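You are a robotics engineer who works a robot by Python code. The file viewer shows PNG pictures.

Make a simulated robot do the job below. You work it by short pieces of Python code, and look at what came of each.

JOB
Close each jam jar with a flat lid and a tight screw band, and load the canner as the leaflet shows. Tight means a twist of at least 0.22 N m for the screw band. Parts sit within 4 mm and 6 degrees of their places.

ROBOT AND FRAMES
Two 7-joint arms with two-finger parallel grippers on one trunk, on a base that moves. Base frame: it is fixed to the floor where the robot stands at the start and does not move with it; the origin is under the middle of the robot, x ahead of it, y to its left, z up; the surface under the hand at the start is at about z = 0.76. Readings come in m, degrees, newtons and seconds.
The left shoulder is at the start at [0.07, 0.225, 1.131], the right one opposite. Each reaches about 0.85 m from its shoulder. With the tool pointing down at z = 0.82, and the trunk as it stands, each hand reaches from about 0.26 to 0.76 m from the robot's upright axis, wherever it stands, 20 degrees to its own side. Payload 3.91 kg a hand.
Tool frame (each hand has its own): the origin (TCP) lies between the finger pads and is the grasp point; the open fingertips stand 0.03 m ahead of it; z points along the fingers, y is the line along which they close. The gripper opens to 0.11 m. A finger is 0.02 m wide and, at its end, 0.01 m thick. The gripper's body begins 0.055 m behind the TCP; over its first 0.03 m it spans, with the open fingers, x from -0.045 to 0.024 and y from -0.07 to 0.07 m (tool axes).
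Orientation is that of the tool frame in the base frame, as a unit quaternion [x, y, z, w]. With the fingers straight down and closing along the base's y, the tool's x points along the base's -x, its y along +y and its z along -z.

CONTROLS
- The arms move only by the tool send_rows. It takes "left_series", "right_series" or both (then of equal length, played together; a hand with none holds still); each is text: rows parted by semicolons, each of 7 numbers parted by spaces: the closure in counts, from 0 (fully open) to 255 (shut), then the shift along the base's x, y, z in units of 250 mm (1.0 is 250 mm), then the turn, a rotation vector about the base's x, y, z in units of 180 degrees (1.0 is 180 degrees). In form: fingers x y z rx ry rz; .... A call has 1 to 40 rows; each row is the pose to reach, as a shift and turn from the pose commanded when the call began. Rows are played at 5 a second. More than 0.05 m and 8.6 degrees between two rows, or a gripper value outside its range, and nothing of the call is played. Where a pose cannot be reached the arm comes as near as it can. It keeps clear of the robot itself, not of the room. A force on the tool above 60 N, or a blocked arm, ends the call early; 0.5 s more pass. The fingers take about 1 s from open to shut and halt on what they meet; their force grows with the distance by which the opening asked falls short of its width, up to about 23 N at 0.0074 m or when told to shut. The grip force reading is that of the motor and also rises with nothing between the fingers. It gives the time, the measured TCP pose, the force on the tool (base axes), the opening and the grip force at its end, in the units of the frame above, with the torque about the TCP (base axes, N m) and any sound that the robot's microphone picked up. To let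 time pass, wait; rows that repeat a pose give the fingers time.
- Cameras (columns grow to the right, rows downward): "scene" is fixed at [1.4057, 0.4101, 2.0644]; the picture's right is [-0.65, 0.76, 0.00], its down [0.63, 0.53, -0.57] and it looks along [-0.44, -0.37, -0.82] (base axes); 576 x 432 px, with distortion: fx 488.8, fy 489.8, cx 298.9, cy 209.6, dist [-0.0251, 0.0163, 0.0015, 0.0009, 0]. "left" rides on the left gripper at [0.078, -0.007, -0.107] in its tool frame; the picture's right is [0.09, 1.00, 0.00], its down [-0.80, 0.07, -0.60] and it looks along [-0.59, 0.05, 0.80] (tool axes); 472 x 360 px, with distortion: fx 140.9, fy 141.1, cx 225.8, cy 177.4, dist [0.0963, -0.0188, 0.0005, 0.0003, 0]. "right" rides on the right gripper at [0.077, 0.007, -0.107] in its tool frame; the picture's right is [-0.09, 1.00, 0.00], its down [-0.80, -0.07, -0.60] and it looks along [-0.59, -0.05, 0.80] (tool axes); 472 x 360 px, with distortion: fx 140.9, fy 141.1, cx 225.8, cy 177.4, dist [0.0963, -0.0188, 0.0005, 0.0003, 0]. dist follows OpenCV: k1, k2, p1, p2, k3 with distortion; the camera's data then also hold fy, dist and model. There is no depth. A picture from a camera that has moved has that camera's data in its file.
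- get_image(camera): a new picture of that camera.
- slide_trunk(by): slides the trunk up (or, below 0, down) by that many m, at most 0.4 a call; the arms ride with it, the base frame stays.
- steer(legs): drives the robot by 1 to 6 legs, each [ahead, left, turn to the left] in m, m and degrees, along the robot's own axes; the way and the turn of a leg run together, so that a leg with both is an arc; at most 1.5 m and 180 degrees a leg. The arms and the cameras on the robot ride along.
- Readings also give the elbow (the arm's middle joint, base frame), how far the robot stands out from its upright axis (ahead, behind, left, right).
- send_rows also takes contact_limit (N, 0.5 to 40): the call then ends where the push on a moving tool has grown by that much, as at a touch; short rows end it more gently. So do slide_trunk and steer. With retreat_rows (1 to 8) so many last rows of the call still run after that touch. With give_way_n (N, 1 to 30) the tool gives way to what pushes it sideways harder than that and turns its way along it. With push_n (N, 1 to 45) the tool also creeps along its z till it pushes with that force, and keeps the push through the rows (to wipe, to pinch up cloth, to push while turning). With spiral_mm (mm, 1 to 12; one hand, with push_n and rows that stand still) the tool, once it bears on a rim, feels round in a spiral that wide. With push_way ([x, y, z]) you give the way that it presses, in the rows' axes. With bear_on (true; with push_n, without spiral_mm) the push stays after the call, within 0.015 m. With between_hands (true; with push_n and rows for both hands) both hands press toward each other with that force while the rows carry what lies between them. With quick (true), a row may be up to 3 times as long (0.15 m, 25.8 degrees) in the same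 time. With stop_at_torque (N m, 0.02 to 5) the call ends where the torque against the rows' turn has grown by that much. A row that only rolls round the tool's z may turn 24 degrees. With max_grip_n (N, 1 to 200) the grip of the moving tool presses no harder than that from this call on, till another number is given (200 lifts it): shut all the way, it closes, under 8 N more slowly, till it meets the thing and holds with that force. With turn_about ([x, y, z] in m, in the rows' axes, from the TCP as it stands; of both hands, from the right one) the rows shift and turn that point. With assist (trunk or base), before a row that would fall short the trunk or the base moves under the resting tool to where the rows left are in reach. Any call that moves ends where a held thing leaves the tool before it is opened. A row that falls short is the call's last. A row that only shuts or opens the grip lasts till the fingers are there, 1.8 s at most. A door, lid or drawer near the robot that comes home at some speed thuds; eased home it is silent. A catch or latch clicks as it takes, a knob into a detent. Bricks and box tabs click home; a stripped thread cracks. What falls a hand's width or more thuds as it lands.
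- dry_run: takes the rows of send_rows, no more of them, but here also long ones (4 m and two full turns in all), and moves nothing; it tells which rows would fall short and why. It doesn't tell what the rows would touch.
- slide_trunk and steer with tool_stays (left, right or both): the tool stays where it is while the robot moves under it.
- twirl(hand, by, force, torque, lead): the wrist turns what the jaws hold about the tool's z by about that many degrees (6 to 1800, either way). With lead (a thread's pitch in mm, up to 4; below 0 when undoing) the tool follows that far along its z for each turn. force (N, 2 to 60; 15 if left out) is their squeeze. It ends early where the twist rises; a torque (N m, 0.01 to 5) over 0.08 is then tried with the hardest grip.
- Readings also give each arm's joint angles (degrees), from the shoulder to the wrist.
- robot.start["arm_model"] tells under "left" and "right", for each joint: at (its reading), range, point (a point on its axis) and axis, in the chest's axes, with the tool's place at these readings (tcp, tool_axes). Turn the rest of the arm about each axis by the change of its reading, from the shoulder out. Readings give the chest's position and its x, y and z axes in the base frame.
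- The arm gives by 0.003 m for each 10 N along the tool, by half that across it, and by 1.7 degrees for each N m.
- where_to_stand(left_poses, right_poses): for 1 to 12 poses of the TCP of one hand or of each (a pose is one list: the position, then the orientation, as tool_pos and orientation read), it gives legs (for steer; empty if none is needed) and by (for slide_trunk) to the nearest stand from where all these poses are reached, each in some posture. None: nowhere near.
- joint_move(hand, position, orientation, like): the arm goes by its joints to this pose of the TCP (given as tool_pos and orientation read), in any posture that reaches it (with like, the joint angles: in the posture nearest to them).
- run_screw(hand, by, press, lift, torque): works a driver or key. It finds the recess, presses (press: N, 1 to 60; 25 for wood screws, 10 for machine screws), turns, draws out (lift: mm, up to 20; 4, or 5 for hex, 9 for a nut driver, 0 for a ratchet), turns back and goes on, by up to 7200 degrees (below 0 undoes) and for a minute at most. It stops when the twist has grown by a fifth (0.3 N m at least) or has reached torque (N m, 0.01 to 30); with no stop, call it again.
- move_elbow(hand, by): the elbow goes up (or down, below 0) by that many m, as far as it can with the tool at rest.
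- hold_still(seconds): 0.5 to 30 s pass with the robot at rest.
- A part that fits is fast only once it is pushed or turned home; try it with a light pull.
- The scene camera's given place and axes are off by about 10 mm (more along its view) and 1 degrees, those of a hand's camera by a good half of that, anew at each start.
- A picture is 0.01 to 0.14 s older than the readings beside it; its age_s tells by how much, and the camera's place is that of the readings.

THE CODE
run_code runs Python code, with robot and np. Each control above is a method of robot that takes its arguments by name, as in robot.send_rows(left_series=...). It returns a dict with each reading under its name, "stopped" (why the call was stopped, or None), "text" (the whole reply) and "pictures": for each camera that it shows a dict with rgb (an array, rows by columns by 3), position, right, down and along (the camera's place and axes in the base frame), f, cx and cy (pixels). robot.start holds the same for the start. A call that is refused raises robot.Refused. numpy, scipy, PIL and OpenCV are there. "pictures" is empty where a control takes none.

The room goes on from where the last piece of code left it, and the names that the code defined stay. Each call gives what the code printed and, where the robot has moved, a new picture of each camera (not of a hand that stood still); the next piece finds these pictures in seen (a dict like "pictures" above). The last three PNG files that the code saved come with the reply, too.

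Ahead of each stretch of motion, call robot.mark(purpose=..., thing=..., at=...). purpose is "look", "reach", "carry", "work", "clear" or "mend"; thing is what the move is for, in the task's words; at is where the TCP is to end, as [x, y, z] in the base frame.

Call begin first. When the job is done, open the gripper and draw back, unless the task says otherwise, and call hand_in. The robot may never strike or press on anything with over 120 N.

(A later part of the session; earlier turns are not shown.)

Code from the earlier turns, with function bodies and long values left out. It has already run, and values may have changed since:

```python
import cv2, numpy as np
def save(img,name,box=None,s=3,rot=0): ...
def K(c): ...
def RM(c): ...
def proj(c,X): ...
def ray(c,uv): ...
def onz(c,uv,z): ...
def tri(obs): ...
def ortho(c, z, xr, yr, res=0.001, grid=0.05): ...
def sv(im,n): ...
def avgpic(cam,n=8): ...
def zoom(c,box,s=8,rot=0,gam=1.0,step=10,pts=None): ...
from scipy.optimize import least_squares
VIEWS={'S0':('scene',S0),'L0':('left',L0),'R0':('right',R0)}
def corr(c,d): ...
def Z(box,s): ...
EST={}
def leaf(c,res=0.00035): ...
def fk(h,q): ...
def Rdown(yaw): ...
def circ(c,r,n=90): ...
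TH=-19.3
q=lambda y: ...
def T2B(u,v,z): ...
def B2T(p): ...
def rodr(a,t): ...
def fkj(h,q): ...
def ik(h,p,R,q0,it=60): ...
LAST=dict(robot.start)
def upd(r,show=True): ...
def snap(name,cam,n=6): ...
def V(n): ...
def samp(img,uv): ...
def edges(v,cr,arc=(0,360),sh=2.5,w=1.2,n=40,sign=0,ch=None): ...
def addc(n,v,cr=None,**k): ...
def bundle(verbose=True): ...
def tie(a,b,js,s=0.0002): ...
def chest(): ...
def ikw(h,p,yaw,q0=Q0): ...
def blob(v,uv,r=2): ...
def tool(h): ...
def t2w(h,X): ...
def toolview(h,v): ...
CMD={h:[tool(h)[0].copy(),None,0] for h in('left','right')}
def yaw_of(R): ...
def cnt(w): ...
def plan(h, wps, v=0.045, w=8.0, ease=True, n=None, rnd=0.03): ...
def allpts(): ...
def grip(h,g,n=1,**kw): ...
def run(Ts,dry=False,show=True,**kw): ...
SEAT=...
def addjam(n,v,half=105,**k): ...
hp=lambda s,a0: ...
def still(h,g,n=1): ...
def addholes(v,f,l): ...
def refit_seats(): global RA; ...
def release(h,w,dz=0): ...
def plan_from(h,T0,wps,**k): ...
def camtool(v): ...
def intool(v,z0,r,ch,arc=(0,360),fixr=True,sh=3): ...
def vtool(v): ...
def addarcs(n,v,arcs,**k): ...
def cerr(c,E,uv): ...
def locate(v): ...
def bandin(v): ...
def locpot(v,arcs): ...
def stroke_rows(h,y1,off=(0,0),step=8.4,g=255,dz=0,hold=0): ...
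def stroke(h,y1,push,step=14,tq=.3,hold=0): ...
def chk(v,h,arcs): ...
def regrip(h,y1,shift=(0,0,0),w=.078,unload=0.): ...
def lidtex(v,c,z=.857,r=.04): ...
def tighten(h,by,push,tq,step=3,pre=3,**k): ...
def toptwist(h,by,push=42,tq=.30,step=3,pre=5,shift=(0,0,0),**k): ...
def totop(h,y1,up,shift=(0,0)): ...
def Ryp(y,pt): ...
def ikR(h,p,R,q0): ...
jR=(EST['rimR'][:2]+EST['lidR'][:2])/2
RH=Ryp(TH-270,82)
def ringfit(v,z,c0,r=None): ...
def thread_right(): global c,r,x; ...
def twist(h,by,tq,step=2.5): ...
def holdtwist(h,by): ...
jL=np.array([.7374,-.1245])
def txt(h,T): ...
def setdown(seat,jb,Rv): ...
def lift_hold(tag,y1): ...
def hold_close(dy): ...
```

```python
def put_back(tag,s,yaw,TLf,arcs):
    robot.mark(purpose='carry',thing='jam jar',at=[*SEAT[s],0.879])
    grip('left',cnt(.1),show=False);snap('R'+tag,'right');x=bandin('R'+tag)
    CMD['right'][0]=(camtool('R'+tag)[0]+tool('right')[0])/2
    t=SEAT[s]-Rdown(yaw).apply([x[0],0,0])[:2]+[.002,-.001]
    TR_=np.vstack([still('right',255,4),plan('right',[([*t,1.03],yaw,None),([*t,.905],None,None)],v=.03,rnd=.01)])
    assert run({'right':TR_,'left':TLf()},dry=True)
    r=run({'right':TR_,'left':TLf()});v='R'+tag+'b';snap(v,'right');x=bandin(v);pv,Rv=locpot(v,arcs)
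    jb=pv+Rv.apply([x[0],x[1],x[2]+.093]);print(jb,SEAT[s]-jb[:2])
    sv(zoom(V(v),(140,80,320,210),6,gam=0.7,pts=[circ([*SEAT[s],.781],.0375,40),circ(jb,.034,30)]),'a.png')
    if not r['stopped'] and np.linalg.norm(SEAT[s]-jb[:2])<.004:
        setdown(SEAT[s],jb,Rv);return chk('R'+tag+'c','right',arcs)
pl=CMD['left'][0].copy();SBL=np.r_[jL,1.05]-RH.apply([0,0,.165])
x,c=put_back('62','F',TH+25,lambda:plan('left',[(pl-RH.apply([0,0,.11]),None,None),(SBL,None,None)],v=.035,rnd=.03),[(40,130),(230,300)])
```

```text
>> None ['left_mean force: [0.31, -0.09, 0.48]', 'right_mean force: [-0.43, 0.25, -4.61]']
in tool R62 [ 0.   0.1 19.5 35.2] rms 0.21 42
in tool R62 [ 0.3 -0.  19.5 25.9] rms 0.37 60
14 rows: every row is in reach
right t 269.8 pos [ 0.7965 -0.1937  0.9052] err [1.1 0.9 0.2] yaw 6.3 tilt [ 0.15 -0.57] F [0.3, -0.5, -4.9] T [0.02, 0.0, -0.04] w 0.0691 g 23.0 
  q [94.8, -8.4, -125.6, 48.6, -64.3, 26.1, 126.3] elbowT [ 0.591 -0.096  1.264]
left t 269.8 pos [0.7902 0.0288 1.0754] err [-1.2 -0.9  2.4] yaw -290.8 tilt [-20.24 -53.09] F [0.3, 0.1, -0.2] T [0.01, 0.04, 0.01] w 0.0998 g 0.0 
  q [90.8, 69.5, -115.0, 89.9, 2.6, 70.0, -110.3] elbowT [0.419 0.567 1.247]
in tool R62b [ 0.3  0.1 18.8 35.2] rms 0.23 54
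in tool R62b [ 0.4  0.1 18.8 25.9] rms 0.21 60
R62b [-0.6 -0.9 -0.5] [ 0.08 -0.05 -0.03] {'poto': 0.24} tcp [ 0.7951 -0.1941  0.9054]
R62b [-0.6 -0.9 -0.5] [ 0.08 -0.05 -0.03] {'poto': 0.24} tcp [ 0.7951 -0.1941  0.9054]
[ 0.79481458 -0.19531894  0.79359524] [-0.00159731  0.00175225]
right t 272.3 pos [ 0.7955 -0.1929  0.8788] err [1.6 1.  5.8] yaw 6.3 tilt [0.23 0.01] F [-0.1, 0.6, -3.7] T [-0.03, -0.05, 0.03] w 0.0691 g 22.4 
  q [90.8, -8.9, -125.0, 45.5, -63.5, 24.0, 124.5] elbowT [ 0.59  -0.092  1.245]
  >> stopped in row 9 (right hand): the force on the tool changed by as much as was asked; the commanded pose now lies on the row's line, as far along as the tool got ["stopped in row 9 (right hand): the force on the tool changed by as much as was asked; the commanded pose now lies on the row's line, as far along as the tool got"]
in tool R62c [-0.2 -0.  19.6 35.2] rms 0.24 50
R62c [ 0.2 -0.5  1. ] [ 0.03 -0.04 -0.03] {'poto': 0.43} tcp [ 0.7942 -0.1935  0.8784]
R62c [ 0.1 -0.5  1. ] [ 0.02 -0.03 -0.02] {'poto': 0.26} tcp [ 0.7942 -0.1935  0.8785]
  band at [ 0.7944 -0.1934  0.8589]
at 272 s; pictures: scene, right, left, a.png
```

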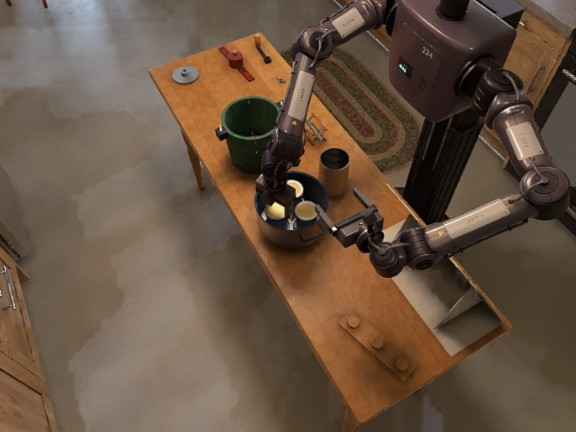

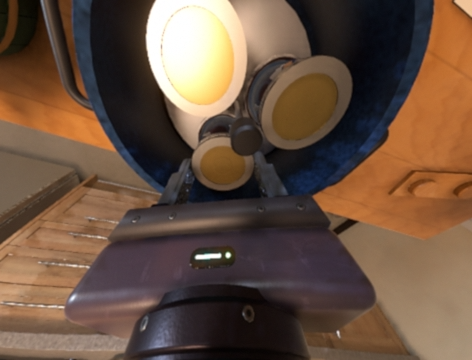

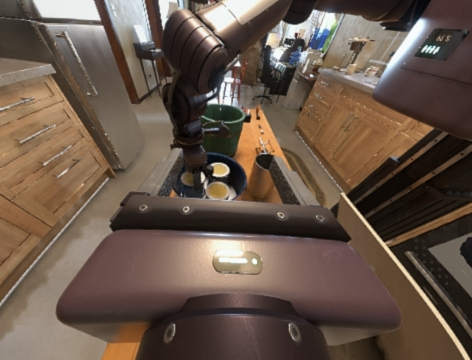

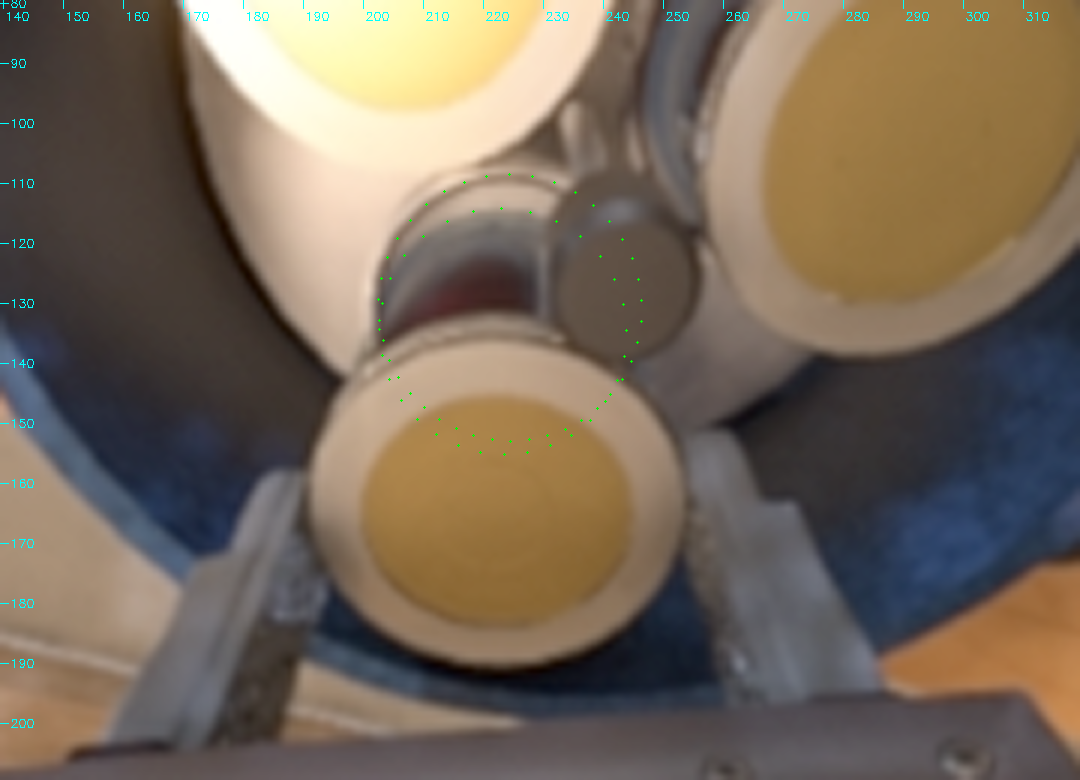

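```python
def bandfit(v,c0,arc=(0,360)):
    uv=edges(v,np.r_[c0,.859,.0258],arc=arc,ch=(0,0,1),sh=4,w=2.5)
    X=onz(V(v),uv,.859)[:,:2];s=least_squares(lambda p:(np.linalg.norm(X-p[:2],axis=1)-p[2])*1e3,[*c0,.0258],loss='soft_l1',f_scale=.3,x_scale=.001);print(v,np.round(s.x,4),round(float(np.sqrt(np.mean(s.fun**2))),2),len(uv));return s.x[:2].copy()
jL=bandfit('R62c',jL);bandfit('R62c',jR)
CMD['right'][0]=vtool('R62c')[0].copy();p=CMD['right'][0].copy()
TR_=plan_from('right',release('right',.08),[([p[0],p[1],.955],None,None),([*jL,.955],TH+97,None),([*jL,.879],None,None)],rnd=.015,v=.035)
if np.linalg.norm(jL-SEAT['L'])<.005 and run({'right':TR_},dry=True):
    robot.mark(purpose='reach',thing='screw band',at=[*jL,0.879])
    r=run({'right':TR_});snap('R63','right');x=bandin('R63')
    if not r['stopped'] and np.hypot(*x[:2])<.0025 and .016<x[2]<.022: print(lift_hold('64',TH+95))
```

```text
R62c [ 0.7373 -0.1229  0.0259] 0.31 40
R62c [ 0.7053 -0.21    0.0261] 0.11 37
16 rows: every row is in reach
right t 276.8 pos [ 0.7374 -0.1211  0.8798] err [0.1 1.8 0.8] yaw 77.7 tilt [-0.07  0.09] F [0.7, -0.5, 1.0] T [0.0, -0.04, 0.0] w 0.0803 g 0.2 
  q [96.3, -8.7, -124.8, 66.1, -58.7, 19.5, 71.5] elbowT [ 0.596 -0.092  1.274]
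in tool R63 [ 0.8 -0.7 19.6 35.2] rms 0.26 56
in tool R63 [ 0.9 -0.7 19.6 25.9] rms 0.42 60
  >> None ['left_mean force: [-0.16, -0.07, -0.15]', 'right_mean force: [0.42, -0.21, -0.12]']
17 rows: every row is in reach
right t 282.0 pos [ 0.7377 -0.1216  1.1323] err [0.4 1.3 2.3] yaw 75.7 tilt [-0.19  0.43] F [-0.8, 0.2, -4.5] T [-0.02, 0.02, 0.01] w 0.0687 g 22.7 
  q [127.5, -5.9, -118.1, 72.1, -71.0, 45.2, 71.5] elbowT [ 0.54  -0.108  1.427]
left t 282.0 pos [ 0.7358 -0.1247  1.0515] err [-2.  -1.8  1.5] yaw -291.0 tilt [-20.45 -53.02] F [0.0, 0.1, -0.3] T [-0.01, 0.02, -0.03] w 0.0998 g 0.0 
  q [83.2, 54.3, -109.8, 96.3, 5.7, 48.1, -108.6] elbowT [0.485 0.526 1.224]
jar in left hand [-0.00016922 -0.00016354 -0.00343272]
True
at 282 s; pictures: scene, right, left
```

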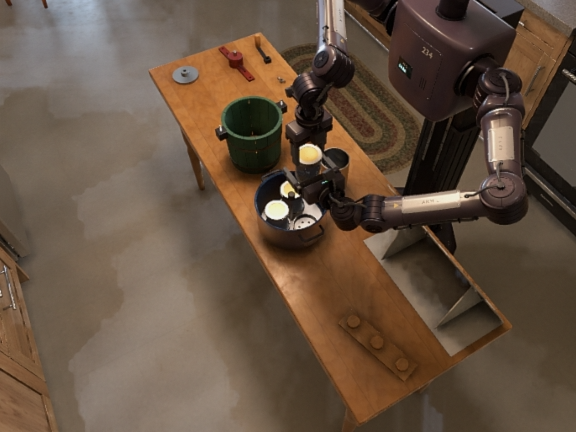

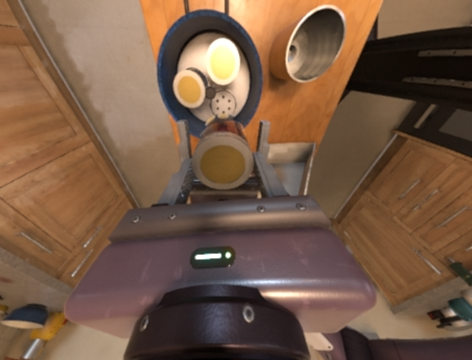

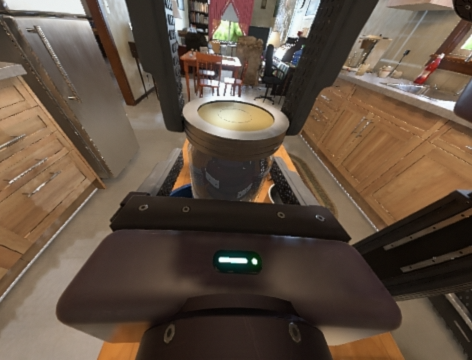

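```python
robot.mark(purpose='work',thing='screw band',at=list(CMD['right'][0]))
grip('left',255);print(LAST['right_wrist_force'],LAST['right_ft_torque'])
r=holdtwist('right',2.5)
```

```text
left t 283.4 pos [ 0.7359 -0.1243  1.0516] err [-1.9 -1.4  1.6] yaw -290.7 tilt [-20.13 -53.11] F [2.8, 0.0, -0.5] T [0.0, 0.11, -0.02] w 0.0688 g 23.5 
  q [83.4, 54.4, -109.8, 96.4, 5.4, 48.0, -108.5] elbowT [0.485 0.527 1.226]
  >> None ['left_mean force: [1.16, -0.26, -0.12]', 'right_mean force: [-1.12, 0.73, -3.84]']
[-2.6, 1.1, -3.2] [0.07, 0.1, 0.06]
t 284.6 turned 1.7 F [-3.2, 0.3, -2.1] T [0.04, 0.19, 0.51] LF [2.8, 0.6, 0.3] LT [-0.07, 0.03, -0.54]
at 285 s; pictures: scene, left
```

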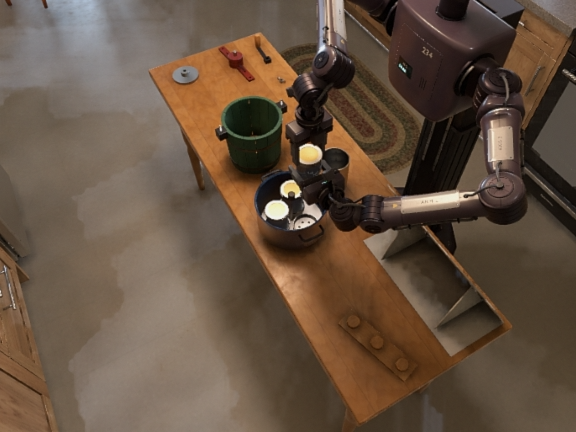

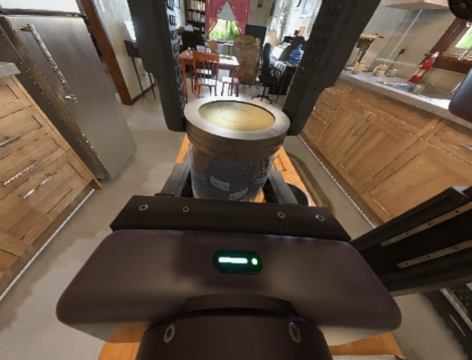

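```python
pl=CMD['left'][0].copy()
x,c=put_back('65','L',TH+97,lambda:plan('left',[(pl-RH.apply([0,0,.12]),None,None),(pl-RH.apply([0,0,.19])+[0,0,.06],None,None)],v=.035,rnd=.03),[(125,190),(-40,25)])
```

```text
>> None ['left_mean force: [1.29, 0.03, -0.6]', 'right_mean force: [-1.3, -0.33, -3.42]']
in tool R65 [ 0.7 -0.  20.3 35.2] rms 0.34 47
in tool R65 [ 0.7  0.  20.3 26. ] rms 0.36 60
14 rows: every row is in reach
right t 288.6 pos [ 0.7377 -0.1247  0.9042] err [-0.1 -0.1 -0.8] yaw 77.5 tilt [-0.16  0.02] F [0.3, 1.1, -4.3] T [0.02, -0.02, 0.02] w 0.0687 g 22.6 
  q [101.0, -8.0, -125.5, 69.7, -57.9, 22.5, 74.1] elbowT [ 0.59  -0.103  1.301]
left t 288.6 pos [0.7985 0.0536 1.1382] err [-1.5 -1.1  1.8] yaw -290.6 tilt [-20.07 -53.14] F [-0.9, -0.6, 0.1] T [0.0, 0.0, 0.0] w 0.1 g 0.0 
  q [98.3, 74.4, -111.5, 91.4, -7.7, 73.8, -109.8] elbowT [0.393 0.576 1.263]
in tool R65b [ 0.8  0.1 19.6 35.2] rms 0.26 52
in tool R65b [ 1.   0.1 19.6 26. ] rms 0.15 60
R65b [0.2 0.7 0.2] [-0.01  0.06  0.03] {'poto': 0.21} tcp [ 0.7364 -0.1245  0.904 ]
R65b [0.2 0.7 0.2] [-0.01  0.06  0.03] {'poto': 0.21} tcp [ 0.7364 -0.1245  0.904 ]
[ 0.73547172 -0.12536384  0.79143055] [0.00015424 0.00104482]
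right t 290.9 pos [ 0.7371 -0.1219  0.8788] err [-0.4  1.6  5.8] yaw 77.3 tilt [0.13 0.39] F [0.4, -0.2, -3.9] T [-0.03, 0.0, 0.02] w 0.0687 g 22.4 
  q [95.8, -7.9, -123.7, 66.5, -59.2, 18.4, 71.2] elbowT [ 0.594 -0.099  1.272]
  >> stopped in row 9 (right hand): the force on the tool changed by as much as was asked; the commanded pose now lies on the row's line, as far along as the tool got ["stopped in row 9 (right hand): the force on the tool changed by as much as was asked; the commanded pose now lies on the row's line, as far along as the tool got"]
in tool R65c [ 0.4  0.1 20.3 35.2] rms 0.24 52
R65c [0.3 0.  0.7] [0.06 0.14 0.07] {'poto': 0.27} tcp [ 0.7363 -0.1223  0.8789]
R65c [0.4 0.  0.7] [0.06 0.13 0.07] {'poto': 0.26} tcp [ 0.7363 -0.1223  0.8789]
  band at [ 0.736  -0.1225  0.8585]
at 291 s; pictures: scene, right, left, a.png
```

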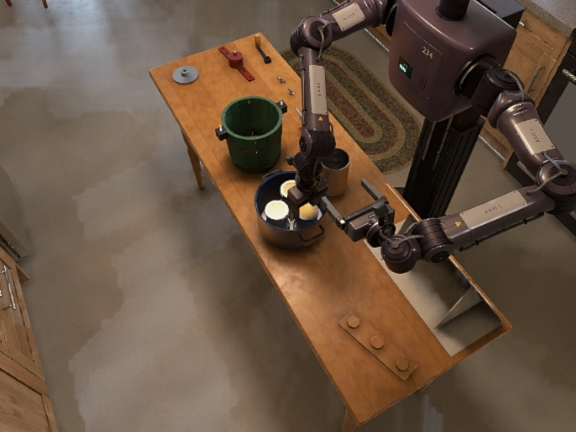

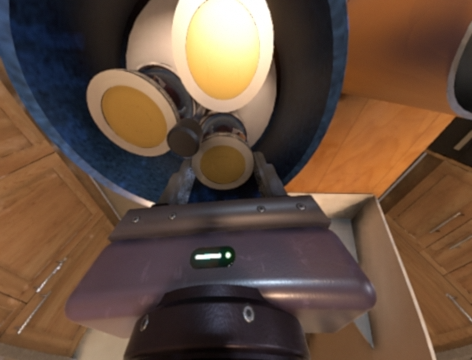

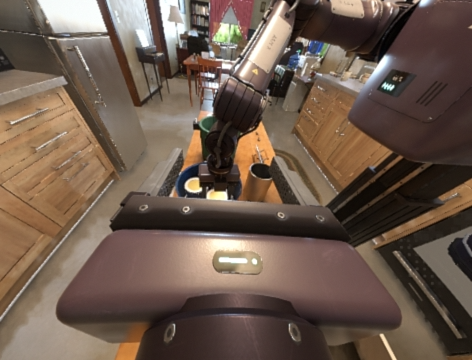

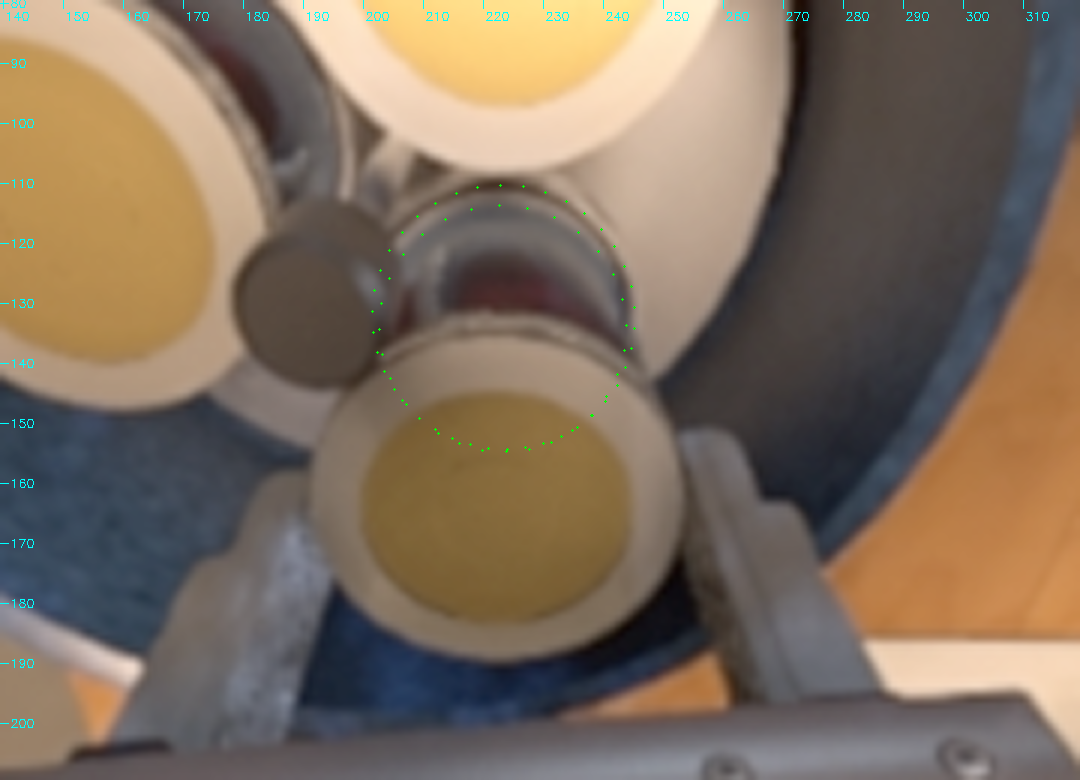

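```python
CMD['right'][0]=vtool('R65c')[0].copy();p=CMD['right'][0]+[0,-.0017,0];y=CMD['right'][1]
T0=np.array([np.r_[p,y,255],np.r_[p-[0,0,.0004],y,255],np.r_[p-[0,0,.0004],y,cnt(.08)]])
end=T2B(.70,.06,1.09)
TR_=plan_from('right',T0,[([p[0],p[1],.99],None,None),(end,None,0)],rnd=.03,v=.035)
if run({'right':TR_},dry=True):
    robot.mark(purpose='clear',thing='canner',at=list(end))
    run({'right':TR_})
snap('R66','right',10);snap('S66','scene',10);locpot('R66',[(0,360)])
pc=EST['poto'][:2];C3={s:bandfit('R66',SEAT[s]) for s in SEAT}
for s,a in(('F',0),('L',120),('R',-120)):
    d=C3[s]-pc;nom=pc+.052*np.array([np.cos(np.radians(-19.9+a)),np.sin(np.radians(-19.9+a))]);print(s,'off seat',np.round((C3[s]-SEAT[s])*1000,1),'off nominal',np.round((C3[s]-nom)*1000,1))
sv(ortho(V('R66'),.859,(.58,.91),(-.35,0),.0004,0),'a.png')
sv(np.hstack([cv2.resize(VIEWS[v][1]['rgb'][20:420,130:530],None,fx=2,fy=2,interpolation=cv2.INTER_CUBIC) for v in('S2','S66')]),'b.png')
```

```text
12 rows: every row is in reach
right t 294.2 pos [ 0.6819 -0.1737  1.0903] err [1.4 1.  0.3] yaw 77.3 tilt [0.25 0.05] F [0.3, 0.1, 0.9] T [0.0, 0.0, -0.02] w 0.1077 g 0.1 
  q [123.5, 10.7, -113.1, 93.4, -71.5, 31.5, 74.6] elbowT [ 0.553 -0.194  1.412]
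R66 [ 0.8  0.2 -0.8] [-0.01  0.07  0.03] {'poto': 0.22} tcp [ 0.6809 -0.1744  1.0915]
R66 [ 0.8  0.2 -0.8] [-0.01  0.07  0.03] {'poto': 0.22} tcp [ 0.6809 -0.1744  1.0915]
R66 [ 0.794  -0.1935  0.0257] 0.31 40
R66 [ 0.7372 -0.1253  0.0259] 0.35 40
R66 [ 0.7056 -0.2095  0.0258] 0.14 40
F off seat [0.8 0. ] off nominal [-0.3 -0.1]
L off seat [ 1.6 -1. ] off nominal [ 0.9 -0.8]
R off seat [ 1.1 -0.7] off nominal [-0.1 -0.3]
at 294 s; pictures: scene, right, a.png, b.png
```

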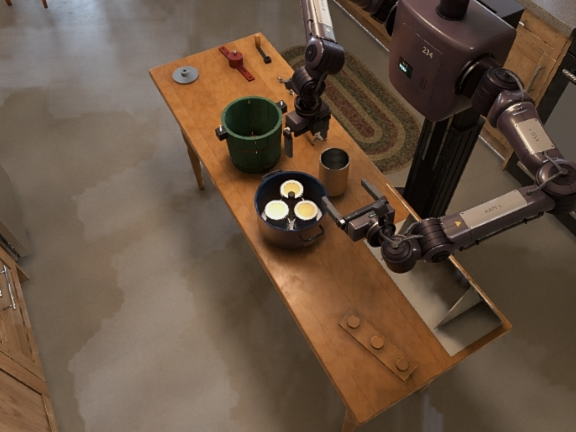

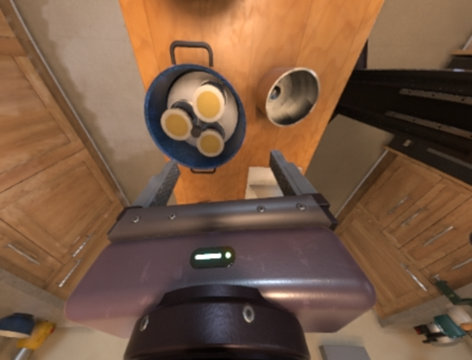

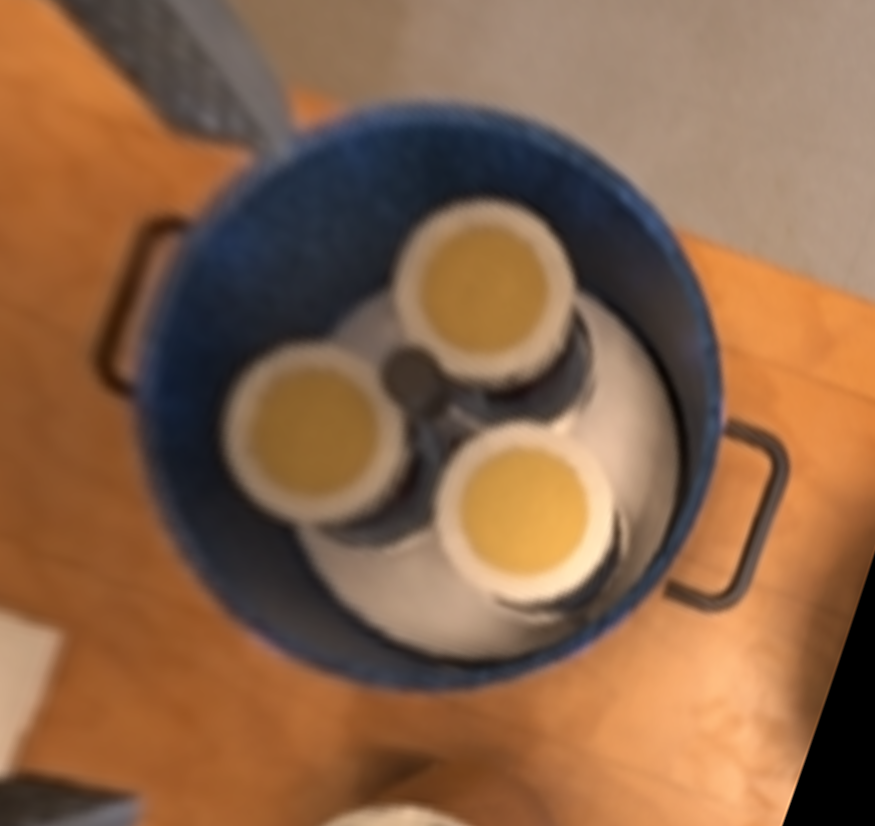

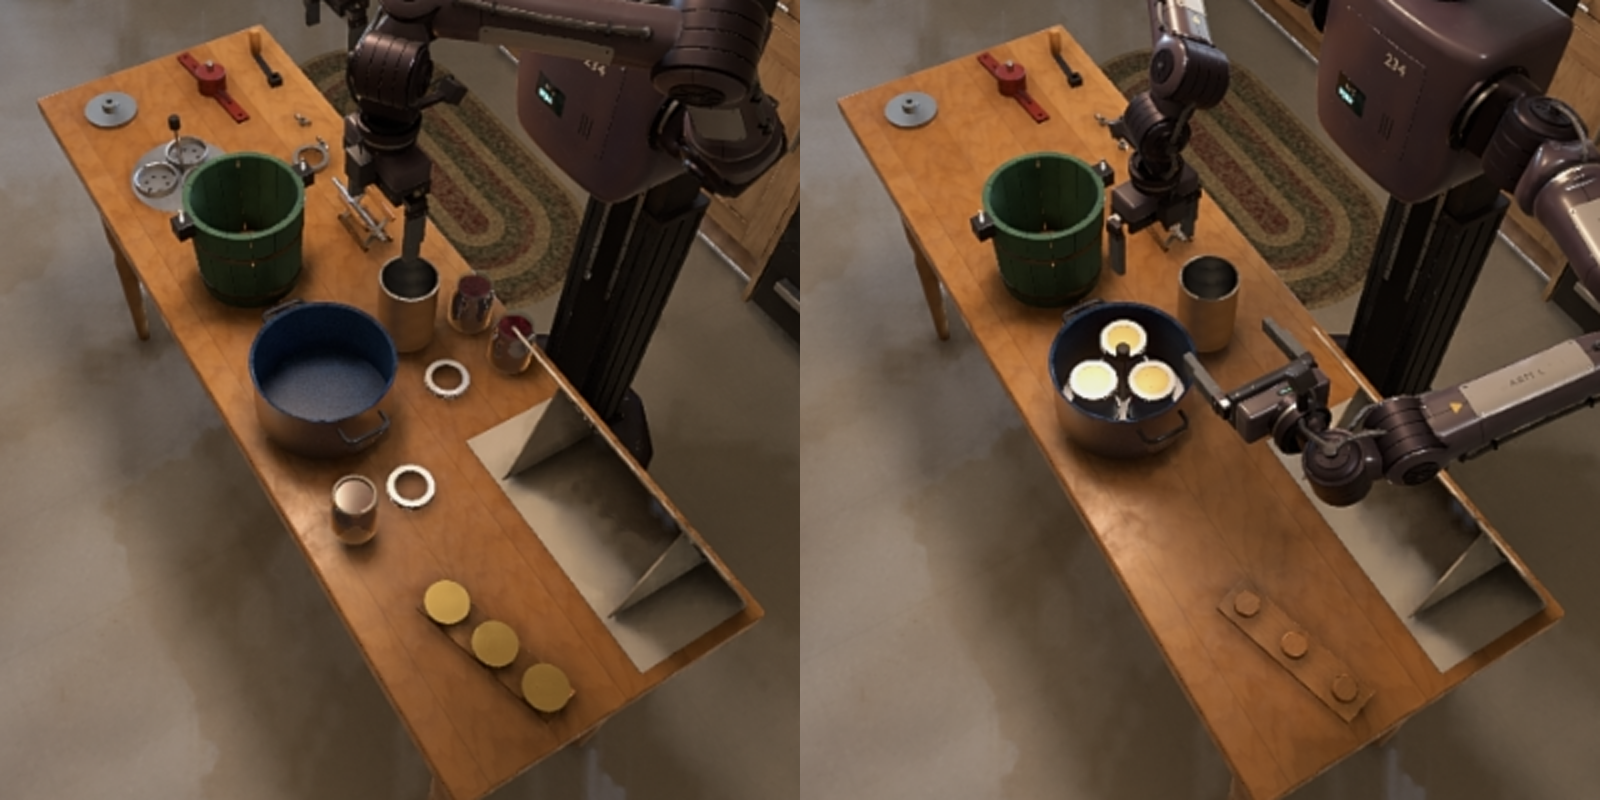

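Request:
hand_in()

```text
Handed in.
```

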